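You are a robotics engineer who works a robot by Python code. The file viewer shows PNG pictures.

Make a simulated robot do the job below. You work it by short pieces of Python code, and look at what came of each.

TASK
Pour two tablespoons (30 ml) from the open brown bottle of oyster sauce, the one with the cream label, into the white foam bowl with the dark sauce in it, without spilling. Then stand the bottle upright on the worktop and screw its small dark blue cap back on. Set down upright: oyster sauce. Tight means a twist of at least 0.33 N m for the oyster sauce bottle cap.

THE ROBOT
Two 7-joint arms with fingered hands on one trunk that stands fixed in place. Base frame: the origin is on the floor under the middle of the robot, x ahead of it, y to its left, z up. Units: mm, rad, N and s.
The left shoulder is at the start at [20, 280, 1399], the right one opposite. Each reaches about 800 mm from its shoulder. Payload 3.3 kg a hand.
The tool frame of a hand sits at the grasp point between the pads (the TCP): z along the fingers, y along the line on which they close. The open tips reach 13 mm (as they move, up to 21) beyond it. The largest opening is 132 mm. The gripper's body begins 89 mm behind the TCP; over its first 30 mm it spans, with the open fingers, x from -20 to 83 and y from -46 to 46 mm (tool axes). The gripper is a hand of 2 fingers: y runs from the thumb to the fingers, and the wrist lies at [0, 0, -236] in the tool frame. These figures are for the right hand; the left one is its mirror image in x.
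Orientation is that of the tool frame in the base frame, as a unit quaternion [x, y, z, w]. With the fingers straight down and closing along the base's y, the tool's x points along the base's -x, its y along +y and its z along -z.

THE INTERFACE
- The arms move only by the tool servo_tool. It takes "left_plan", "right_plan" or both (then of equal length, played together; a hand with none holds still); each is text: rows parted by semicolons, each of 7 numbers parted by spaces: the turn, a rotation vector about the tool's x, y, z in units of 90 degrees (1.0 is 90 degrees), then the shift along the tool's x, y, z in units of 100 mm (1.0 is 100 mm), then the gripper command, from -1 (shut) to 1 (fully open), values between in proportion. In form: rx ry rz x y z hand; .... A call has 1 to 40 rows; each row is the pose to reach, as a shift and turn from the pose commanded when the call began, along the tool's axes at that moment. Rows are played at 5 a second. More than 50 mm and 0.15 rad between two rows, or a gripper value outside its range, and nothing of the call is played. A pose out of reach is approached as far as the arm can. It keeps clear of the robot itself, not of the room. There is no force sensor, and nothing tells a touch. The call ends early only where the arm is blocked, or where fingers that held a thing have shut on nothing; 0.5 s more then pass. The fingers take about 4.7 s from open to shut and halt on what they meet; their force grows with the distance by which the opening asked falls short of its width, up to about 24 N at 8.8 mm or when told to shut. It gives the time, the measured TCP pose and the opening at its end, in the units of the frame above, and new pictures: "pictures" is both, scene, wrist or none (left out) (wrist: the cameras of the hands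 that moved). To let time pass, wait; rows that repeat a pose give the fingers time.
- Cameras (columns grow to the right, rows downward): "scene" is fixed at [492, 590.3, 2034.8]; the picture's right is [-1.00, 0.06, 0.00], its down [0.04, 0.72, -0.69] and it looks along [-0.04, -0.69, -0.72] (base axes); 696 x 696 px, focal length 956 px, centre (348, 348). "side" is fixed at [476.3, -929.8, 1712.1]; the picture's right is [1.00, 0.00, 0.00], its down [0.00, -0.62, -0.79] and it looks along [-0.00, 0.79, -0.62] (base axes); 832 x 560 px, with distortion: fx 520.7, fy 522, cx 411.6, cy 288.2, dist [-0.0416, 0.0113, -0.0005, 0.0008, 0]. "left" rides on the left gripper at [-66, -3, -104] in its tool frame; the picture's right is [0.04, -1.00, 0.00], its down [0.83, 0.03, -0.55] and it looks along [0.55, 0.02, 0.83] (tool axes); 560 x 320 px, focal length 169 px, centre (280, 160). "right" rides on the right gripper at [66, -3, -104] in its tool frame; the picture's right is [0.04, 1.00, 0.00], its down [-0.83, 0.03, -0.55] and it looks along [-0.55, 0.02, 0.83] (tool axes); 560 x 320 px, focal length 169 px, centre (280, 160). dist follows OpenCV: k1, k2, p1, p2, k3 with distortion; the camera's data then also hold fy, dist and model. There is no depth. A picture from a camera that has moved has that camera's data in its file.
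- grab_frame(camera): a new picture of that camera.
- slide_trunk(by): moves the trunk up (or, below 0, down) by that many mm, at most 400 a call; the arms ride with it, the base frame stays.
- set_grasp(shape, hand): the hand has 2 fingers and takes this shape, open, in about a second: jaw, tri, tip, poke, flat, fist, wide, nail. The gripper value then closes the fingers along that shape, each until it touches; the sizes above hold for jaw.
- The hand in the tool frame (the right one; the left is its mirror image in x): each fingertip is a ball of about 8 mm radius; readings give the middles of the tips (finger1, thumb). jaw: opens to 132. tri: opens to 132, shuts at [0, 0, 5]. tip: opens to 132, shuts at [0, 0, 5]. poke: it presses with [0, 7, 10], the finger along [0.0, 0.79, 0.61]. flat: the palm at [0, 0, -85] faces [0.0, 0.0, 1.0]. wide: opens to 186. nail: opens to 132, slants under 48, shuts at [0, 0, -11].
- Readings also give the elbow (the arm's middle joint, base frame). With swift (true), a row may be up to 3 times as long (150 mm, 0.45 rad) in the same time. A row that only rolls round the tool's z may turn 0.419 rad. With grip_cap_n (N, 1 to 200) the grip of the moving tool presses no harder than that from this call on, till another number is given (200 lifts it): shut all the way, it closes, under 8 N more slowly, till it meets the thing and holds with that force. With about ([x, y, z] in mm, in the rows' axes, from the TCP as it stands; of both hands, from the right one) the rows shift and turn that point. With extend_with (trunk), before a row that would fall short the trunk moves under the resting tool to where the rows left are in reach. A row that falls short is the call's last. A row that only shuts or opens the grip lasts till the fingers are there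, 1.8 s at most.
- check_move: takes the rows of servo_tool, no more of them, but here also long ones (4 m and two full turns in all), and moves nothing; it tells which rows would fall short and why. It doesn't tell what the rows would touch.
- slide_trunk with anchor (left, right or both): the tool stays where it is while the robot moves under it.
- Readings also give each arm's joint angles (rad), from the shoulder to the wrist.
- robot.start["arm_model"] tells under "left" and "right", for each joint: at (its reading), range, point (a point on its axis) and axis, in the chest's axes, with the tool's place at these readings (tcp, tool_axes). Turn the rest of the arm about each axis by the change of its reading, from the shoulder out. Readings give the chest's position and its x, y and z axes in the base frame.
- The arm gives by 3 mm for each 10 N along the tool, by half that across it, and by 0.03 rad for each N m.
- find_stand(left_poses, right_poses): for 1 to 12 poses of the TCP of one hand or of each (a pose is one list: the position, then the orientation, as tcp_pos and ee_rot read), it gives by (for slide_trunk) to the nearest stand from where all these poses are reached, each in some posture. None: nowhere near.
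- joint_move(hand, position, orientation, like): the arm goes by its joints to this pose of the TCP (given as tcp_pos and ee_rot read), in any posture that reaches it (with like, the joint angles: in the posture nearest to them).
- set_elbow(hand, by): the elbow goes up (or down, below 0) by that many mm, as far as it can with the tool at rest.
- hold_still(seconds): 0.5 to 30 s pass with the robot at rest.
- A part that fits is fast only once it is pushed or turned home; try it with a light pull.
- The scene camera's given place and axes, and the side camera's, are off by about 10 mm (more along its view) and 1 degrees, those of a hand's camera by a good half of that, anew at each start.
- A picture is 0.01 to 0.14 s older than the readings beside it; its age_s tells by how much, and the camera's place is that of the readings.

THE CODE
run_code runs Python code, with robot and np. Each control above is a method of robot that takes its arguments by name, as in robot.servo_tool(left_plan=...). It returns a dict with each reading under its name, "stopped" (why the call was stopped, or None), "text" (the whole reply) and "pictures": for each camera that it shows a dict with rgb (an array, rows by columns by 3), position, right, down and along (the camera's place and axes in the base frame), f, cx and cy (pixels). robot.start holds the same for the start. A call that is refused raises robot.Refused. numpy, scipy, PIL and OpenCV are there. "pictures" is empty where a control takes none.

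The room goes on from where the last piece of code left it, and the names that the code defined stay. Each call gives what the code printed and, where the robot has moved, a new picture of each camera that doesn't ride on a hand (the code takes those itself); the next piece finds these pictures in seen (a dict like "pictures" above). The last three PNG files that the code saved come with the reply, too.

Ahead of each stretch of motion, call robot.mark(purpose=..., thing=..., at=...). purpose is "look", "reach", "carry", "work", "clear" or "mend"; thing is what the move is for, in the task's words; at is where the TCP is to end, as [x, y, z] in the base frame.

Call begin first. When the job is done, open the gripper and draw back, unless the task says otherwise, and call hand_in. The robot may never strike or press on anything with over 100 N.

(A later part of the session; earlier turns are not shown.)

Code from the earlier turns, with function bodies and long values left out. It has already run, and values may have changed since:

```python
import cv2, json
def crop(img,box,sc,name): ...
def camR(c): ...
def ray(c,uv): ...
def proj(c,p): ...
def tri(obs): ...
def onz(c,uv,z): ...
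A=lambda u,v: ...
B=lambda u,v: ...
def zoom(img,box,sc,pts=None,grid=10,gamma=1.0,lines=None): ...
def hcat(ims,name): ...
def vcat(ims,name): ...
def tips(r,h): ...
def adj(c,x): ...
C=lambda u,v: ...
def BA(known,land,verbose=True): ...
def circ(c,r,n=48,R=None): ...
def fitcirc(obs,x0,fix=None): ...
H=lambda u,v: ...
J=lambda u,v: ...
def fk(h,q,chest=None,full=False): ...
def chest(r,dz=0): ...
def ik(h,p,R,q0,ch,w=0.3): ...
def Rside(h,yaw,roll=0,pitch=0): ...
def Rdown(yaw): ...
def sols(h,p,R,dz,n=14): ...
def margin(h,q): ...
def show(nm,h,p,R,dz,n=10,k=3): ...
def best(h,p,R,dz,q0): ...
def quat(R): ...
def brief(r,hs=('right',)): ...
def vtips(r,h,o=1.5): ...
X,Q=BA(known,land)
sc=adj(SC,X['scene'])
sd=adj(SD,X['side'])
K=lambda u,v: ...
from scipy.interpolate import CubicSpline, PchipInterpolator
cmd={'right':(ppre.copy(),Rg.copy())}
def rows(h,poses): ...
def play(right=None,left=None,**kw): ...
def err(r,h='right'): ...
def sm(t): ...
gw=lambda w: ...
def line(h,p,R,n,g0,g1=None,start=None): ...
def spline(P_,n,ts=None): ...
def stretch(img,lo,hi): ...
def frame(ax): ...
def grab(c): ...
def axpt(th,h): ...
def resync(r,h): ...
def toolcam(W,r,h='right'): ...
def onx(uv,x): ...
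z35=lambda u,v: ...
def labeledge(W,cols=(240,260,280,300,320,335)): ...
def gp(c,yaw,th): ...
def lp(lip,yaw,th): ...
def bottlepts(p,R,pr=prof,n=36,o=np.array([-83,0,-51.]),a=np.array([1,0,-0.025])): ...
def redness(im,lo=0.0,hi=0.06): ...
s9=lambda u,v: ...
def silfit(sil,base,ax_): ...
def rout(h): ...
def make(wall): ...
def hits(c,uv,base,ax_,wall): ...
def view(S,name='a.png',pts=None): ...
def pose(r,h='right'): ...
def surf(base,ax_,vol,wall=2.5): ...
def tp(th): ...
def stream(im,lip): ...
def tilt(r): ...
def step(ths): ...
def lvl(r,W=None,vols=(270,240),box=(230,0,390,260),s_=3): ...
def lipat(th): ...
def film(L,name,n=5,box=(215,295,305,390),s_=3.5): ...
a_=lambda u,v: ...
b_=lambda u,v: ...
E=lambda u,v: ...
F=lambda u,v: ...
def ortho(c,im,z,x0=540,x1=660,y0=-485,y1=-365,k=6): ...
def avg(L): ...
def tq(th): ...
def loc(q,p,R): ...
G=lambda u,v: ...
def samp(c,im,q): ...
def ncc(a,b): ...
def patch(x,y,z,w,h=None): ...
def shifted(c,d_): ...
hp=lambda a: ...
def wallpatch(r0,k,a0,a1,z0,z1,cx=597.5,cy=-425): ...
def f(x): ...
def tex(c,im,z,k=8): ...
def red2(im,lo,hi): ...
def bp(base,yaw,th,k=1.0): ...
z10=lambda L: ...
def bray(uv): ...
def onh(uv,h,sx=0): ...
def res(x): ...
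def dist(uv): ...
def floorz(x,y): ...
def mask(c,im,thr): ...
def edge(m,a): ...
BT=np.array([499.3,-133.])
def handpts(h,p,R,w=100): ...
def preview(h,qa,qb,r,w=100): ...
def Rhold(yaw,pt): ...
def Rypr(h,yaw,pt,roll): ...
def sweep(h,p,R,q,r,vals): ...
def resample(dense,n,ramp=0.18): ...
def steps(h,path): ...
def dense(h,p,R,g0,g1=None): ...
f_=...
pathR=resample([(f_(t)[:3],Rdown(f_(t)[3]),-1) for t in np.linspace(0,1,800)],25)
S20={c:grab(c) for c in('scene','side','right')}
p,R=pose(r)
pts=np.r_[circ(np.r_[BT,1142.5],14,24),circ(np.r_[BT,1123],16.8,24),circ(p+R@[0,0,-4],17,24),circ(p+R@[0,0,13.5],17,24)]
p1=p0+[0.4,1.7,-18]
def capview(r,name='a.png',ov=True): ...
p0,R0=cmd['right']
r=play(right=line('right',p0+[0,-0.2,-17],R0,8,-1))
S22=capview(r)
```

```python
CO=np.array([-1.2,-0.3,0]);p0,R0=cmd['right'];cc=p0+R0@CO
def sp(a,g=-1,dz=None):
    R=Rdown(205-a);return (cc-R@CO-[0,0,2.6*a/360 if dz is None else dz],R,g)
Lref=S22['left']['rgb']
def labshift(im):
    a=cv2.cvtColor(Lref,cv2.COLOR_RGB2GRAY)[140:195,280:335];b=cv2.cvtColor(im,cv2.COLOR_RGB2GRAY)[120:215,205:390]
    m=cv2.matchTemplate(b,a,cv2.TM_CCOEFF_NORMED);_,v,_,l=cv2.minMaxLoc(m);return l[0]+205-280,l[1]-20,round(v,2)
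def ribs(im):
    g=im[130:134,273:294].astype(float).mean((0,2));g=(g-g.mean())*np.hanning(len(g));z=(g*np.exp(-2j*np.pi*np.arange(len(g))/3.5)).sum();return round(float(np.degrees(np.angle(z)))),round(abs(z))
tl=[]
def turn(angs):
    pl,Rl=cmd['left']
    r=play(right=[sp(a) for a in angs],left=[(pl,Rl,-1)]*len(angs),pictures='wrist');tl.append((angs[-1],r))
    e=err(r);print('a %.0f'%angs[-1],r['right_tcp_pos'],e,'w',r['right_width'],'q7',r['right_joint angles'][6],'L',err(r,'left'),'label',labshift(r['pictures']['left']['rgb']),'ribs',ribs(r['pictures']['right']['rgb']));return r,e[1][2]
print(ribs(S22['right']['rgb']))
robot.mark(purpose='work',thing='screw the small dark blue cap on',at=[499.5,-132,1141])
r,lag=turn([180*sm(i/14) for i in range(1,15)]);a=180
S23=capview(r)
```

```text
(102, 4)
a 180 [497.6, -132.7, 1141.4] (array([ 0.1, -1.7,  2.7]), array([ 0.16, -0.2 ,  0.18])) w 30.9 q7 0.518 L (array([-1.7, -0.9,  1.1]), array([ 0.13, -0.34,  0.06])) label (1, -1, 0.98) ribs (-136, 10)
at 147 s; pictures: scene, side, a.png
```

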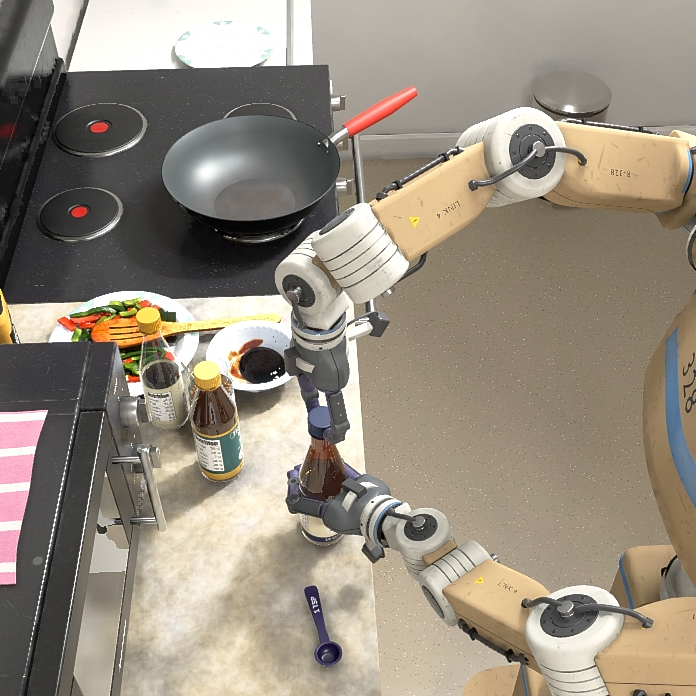

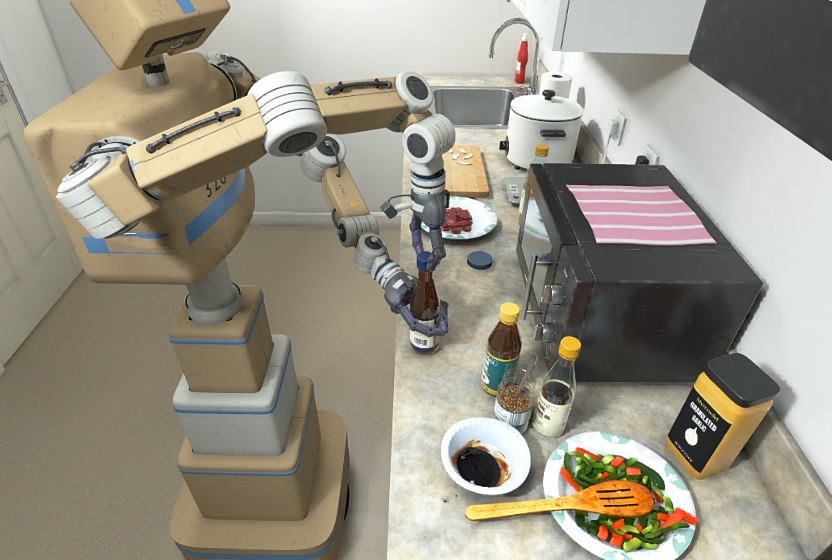

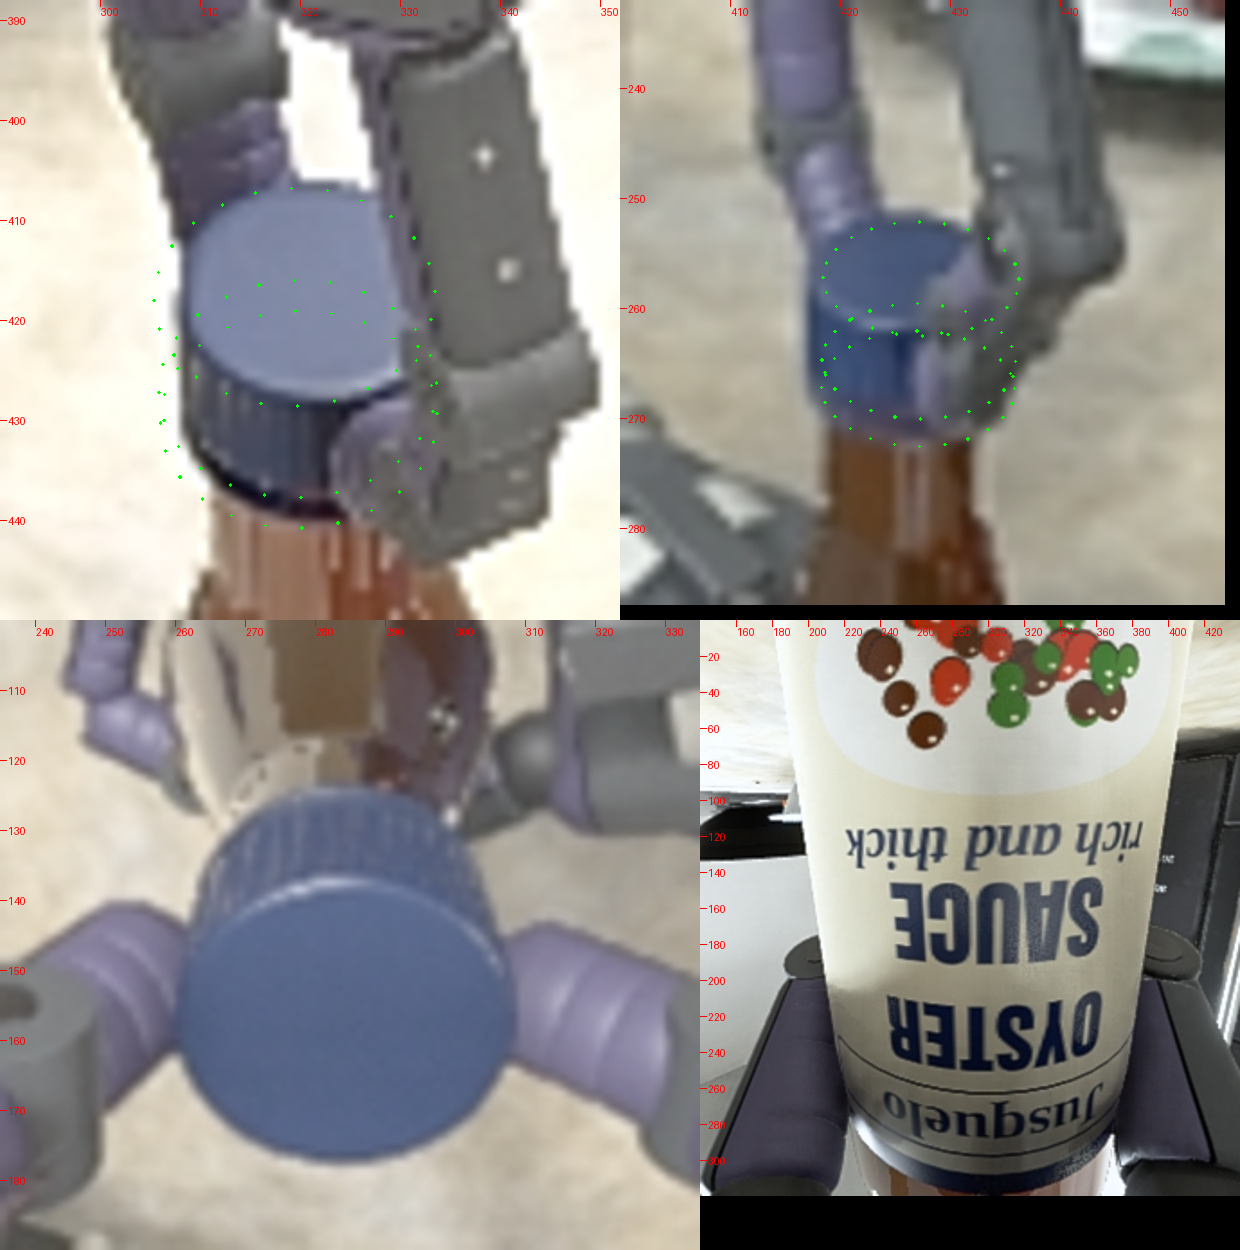

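```python
pA=cmd['right'][0].copy()
def sp(a,g=-1):
    return (pA+np.array([1.9,0.8,0])*min(1,(a-180)/25)-[0,0,2.6*(a-180)/360],Rdown(205-a),g)
while a<305:
    r,lag=turn([a+32*sm(i/4) for i in range(1,5)]);a+=32
    if lag>0.8 or r['stopped'] or abs(labshift(r['pictures']['left']['rgb'])[0])>8: break
S24=capview(r)
hcat([zoom(stretch(W['rgb'],20,150),(258,118,310,146),7,None,10) for W in [S22['right']]+[t[1]['pictures']['right'] for t in tl]][-5:],'b.png')
```

```text
a 212 [499.8, -131.0, 1141.3] (array([ 0.4, -0.8,  2.8]), array([-0.02, -0.34,  0.  ])) w 30.9 q7 1.047 L (array([-1.4,  0.1, -0.1]), array([-0.16, -0.21,  0.11])) label (0, 0, 0.99) ribs (-138, 14)
a 244 [499.9, -133.0, 1140.2] (array([ 0.5, -2.8,  2. ]), array([-0.08, -0.22,  0.1 ])) w 30.9 q7 1.63 L (array([-1.6,  0. , -0. ]), array([-0.09, -0.14, -0.15])) label (1, 0, 0.98) ribs (-138, 20)
a 276 [498.7, -132.4, 1140.7] (array([-0.7, -2.2,  2.7]), array([ 0.19, -0.13,  1.11])) w 30.9 q7 2.183 L (array([-2. ,  0.2,  1.7]), array([-0.21, -0.11, -1.05])) label (4, -1, 0.97) ribs (-52, 1)
at 152 s; pictures: scene, side, a.png, b.png
```

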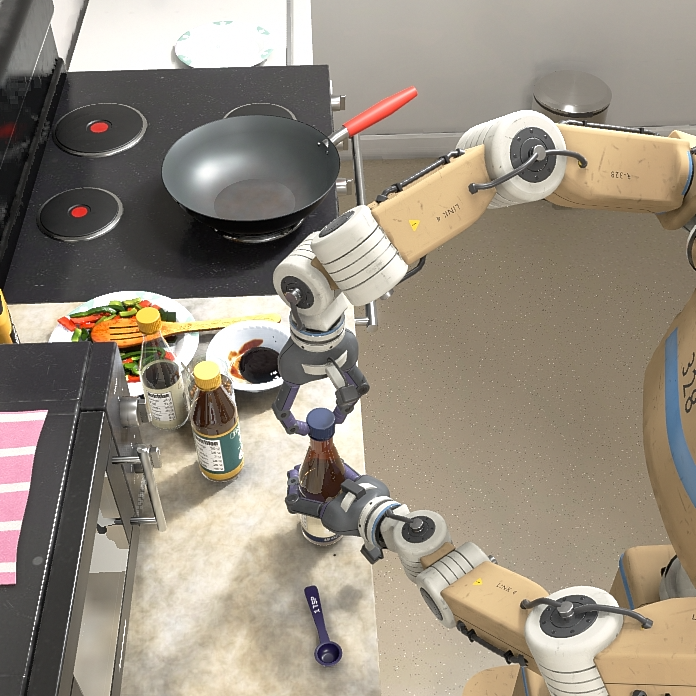

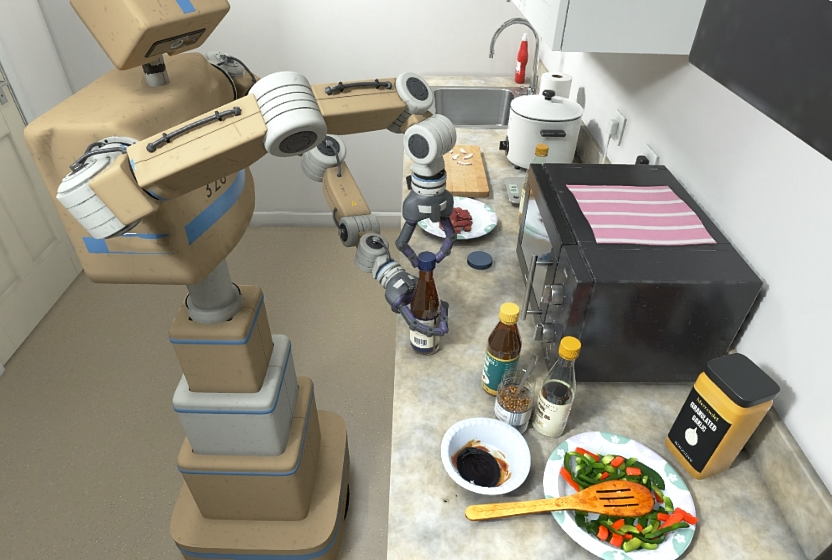

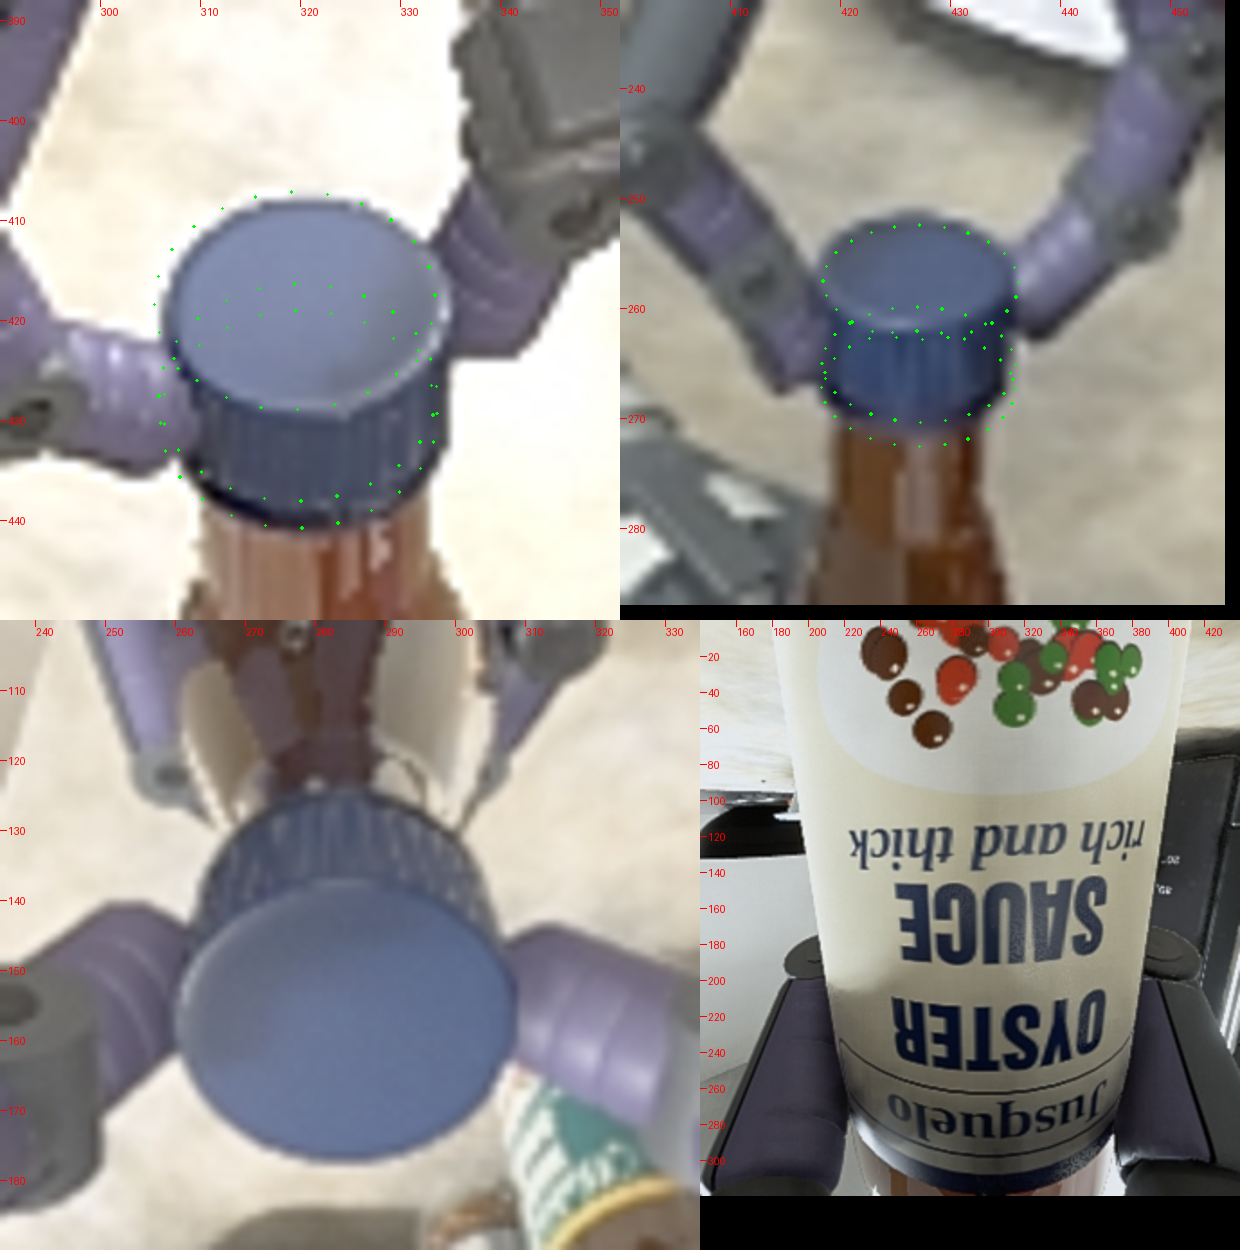

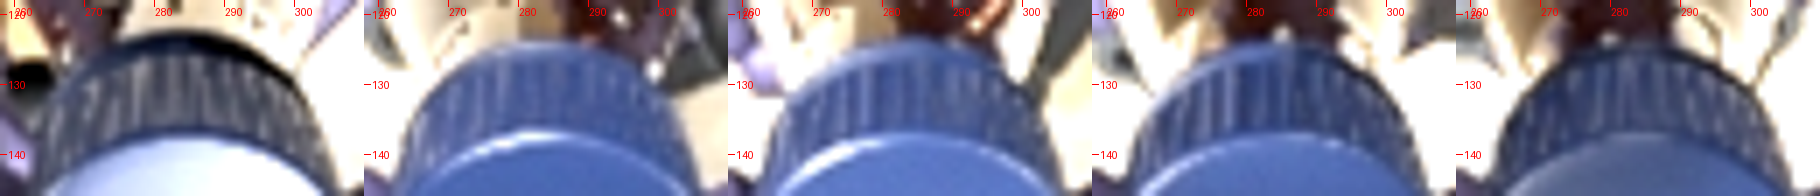

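```python
r,lag=turn([a+3,a+6]);a+=6
print('torque about',np.radians(lag)/0.03,np.radians(-err(r,'left')[1][2])/0.03)
```

```text
a 282 [498.6, -132.1, 1140.7] (array([-0.8, -1.9,  2.7]), array([0.  , 0.  , 1.22])) w 30.9 q7 2.253 L (array([-2.1,  0.4,  1.7]), array([-0.15, -0.14, -1.13])) label (5, -1, 0.97) ribs (55, 4)
torque about 0.7097672291443607 0.6574073515845308
at 153 s; pictures: scene, side
```

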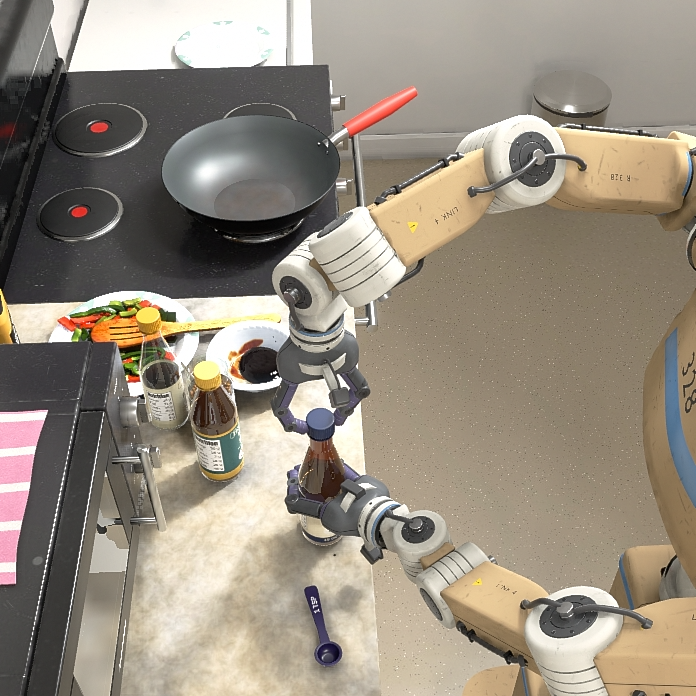

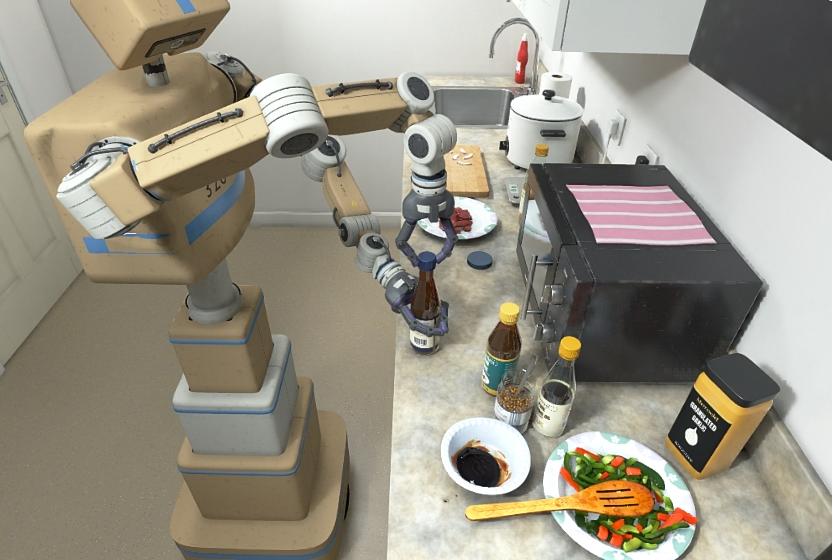

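```python
pr,Rr_=cmd['right'];pl,Rl=cmd['left']
pe=np.array([400,-260,1230.]);ple=pl-190*Rl[:,2]
robot.mark(purpose='clear',thing='oyster sauce bottle and its cap',at=pe.tolist())
pathR=[(pr,Rr_,gw(30+5.5*i)) for i in range(1,5)]
f_=PchipInterpolator([0,0.25,1],np.array([pr,pr+[-1,-2,42],pe]))
pathR+=[(f_(sm(i/24)),Rr_,gw(min(132,52+5.5*i))) for i in range(1,25)]
pathL=[(pl,Rl,-1)]*4+[(pl,Rl,gw(12+5.5*i)) for i in range(1,15)]
pathL+=[(pl+(ple-pl)*sm(i/10),Rl,gw(min(132,89+5.5*i))) for i in range(1,11)]
ck=robot.check_move(right_plan=rows('right',pathR),left_plan=rows('left',pathL))['text'];print(ck)
if ck.startswith('every row'):
    r=play(right=pathR[:18],left=pathL[:18]);brief(r,('right','left'))
    if r['left_width']>78 and not r['stopped']:
        r=play(right=pathR[18:],left=pathL[18:]);brief(r,('right','left'))
SF={c:grab(c) for c in('scene','side','left','right')}
hcat([zoom(SF['scene']['rgb'],(180,285,390,580),3.5,None,20),zoom(SF['side']['rgb'],(380,235,590,555),3.2,None,20)],'a.png')
vcat([zoom(SF['left']['rgb'][::-1,::-1],(0,0,560,320),2.2,None,0),zoom(SF['right']['rgb'],(0,0,560,320),2.2,None,0)],'b.png')
```

```text
every row is in reach
left fingertips at the last pose, as now bent (base frame): [[410.0, -36.0, 1048.0], [418.0, -28.0, 1048.0]]
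right fingertips at the last pose, as now bent (base frame): [[421.0, -257.0, 1227.0], [378.0, -267.0, 1227.0]]
t 158.2 stopped None chest [5.4, -0.8, 1347.1]
  right [468.2, -172.6, 1214.1] [0.623, 0.782, 0.001, -0.001] w 129.8 [[-0.2, 72.2, 5.6], [0.2, -73.4, 5.0]] q [2.224, 0.03, -2.238, 1.107, -1.325, 0.852, 2.306] el [264.4, -268.5, 1509.6]
  left [530.9, -168.4, 988.2] [0.739, -0.329, 0.537, 0.241] w 84.3 [[-0.8, 52.0, 4.6], [-0.9, -52.7, 4.3]] q [1.044, -0.192, -2.005, 0.799, 0.304, -0.257, -0.094] el [254.3, 200.2, 1197.1]
t 161.4 stopped None chest [5.7, 0.3, 1347.3]
  right [400.0, -261.2, 1231.7] [0.622, 0.783, -0.001, -0.001] w 131.6 [[0.7, 74.3, 6.3], [0.2, -75.1, 5.2]] q [2.447, 0.424, -2.239, 1.679, -1.258, 0.744, 2.447] el [211.6, -381.7, 1546.4]
  left [408.7, -35.0, 1047.9] [0.739, -0.329, 0.537, 0.241] w 131.5 [[0.0, 74.0, 4.5], [0.1, -75.1, 4.3]] q [1.183, 0.386, -2.178, 1.946, 0.7, -0.702, -0.531] el [270.8, 369.2, 1229.1]
at 162 s; pictures: scene, side, a.png, b.png
```

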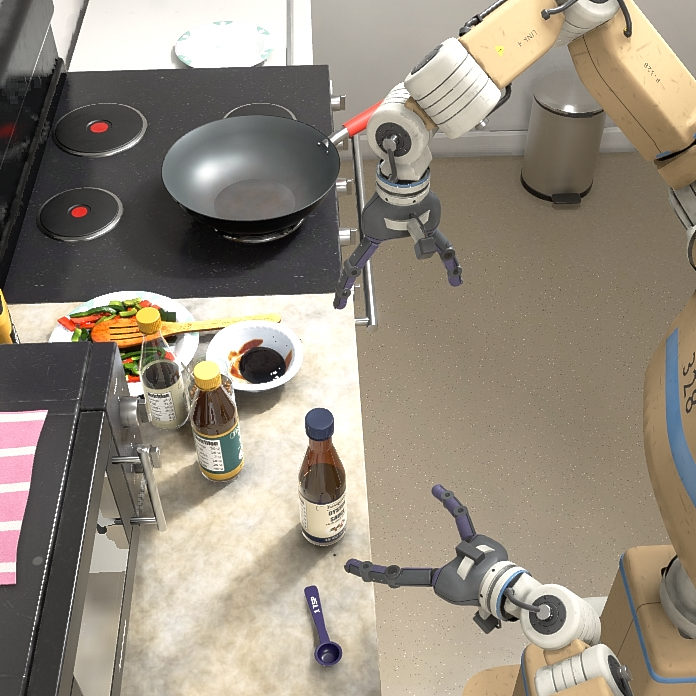

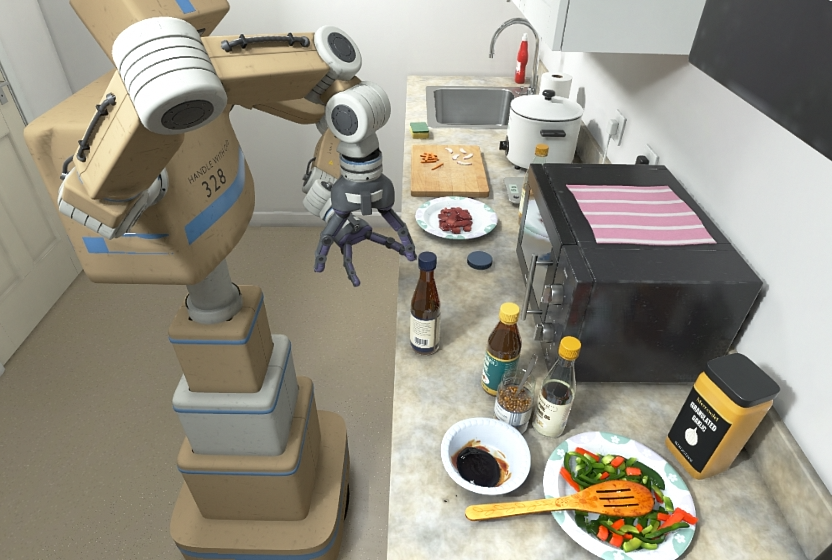

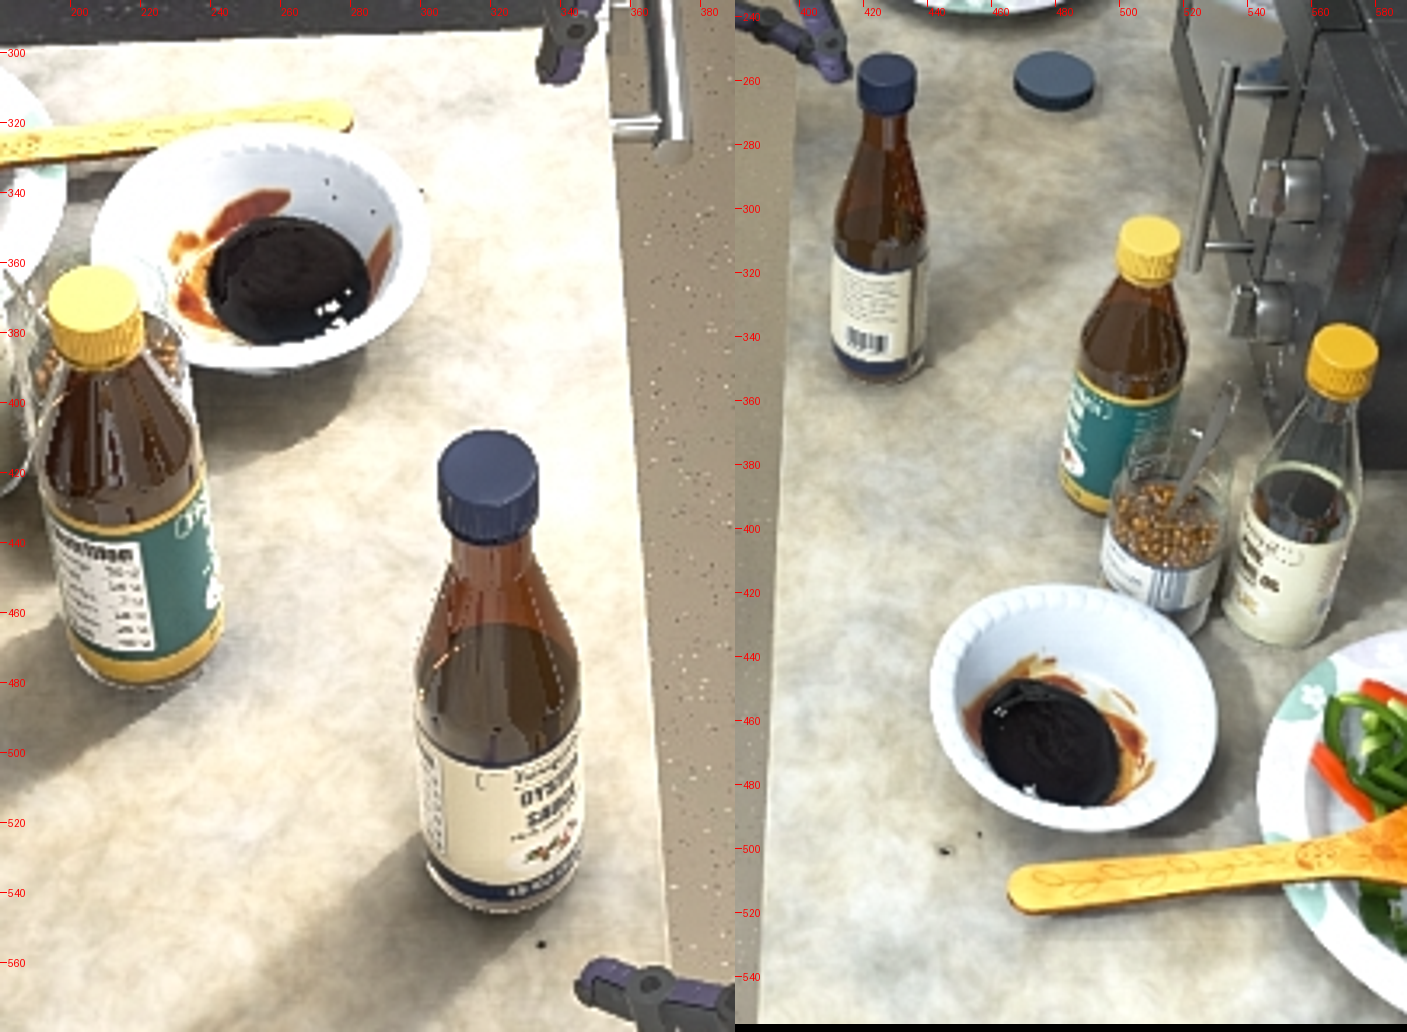

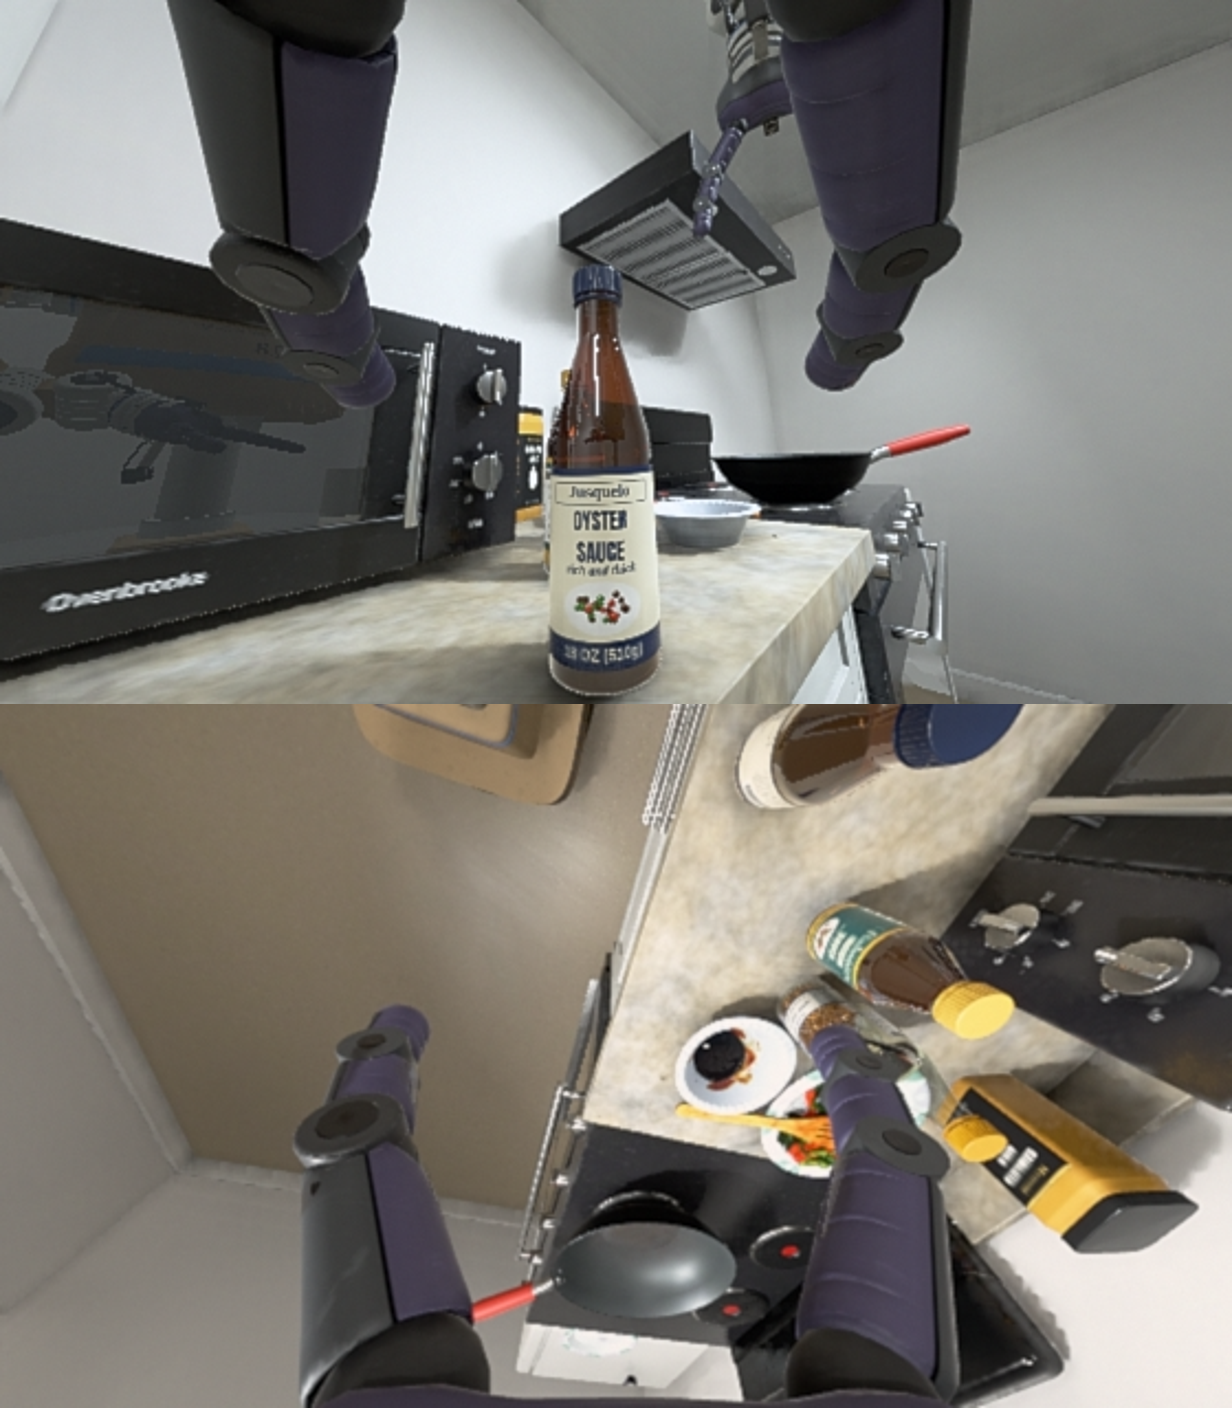

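Request:
hand_in()

```text
Handed in.
```

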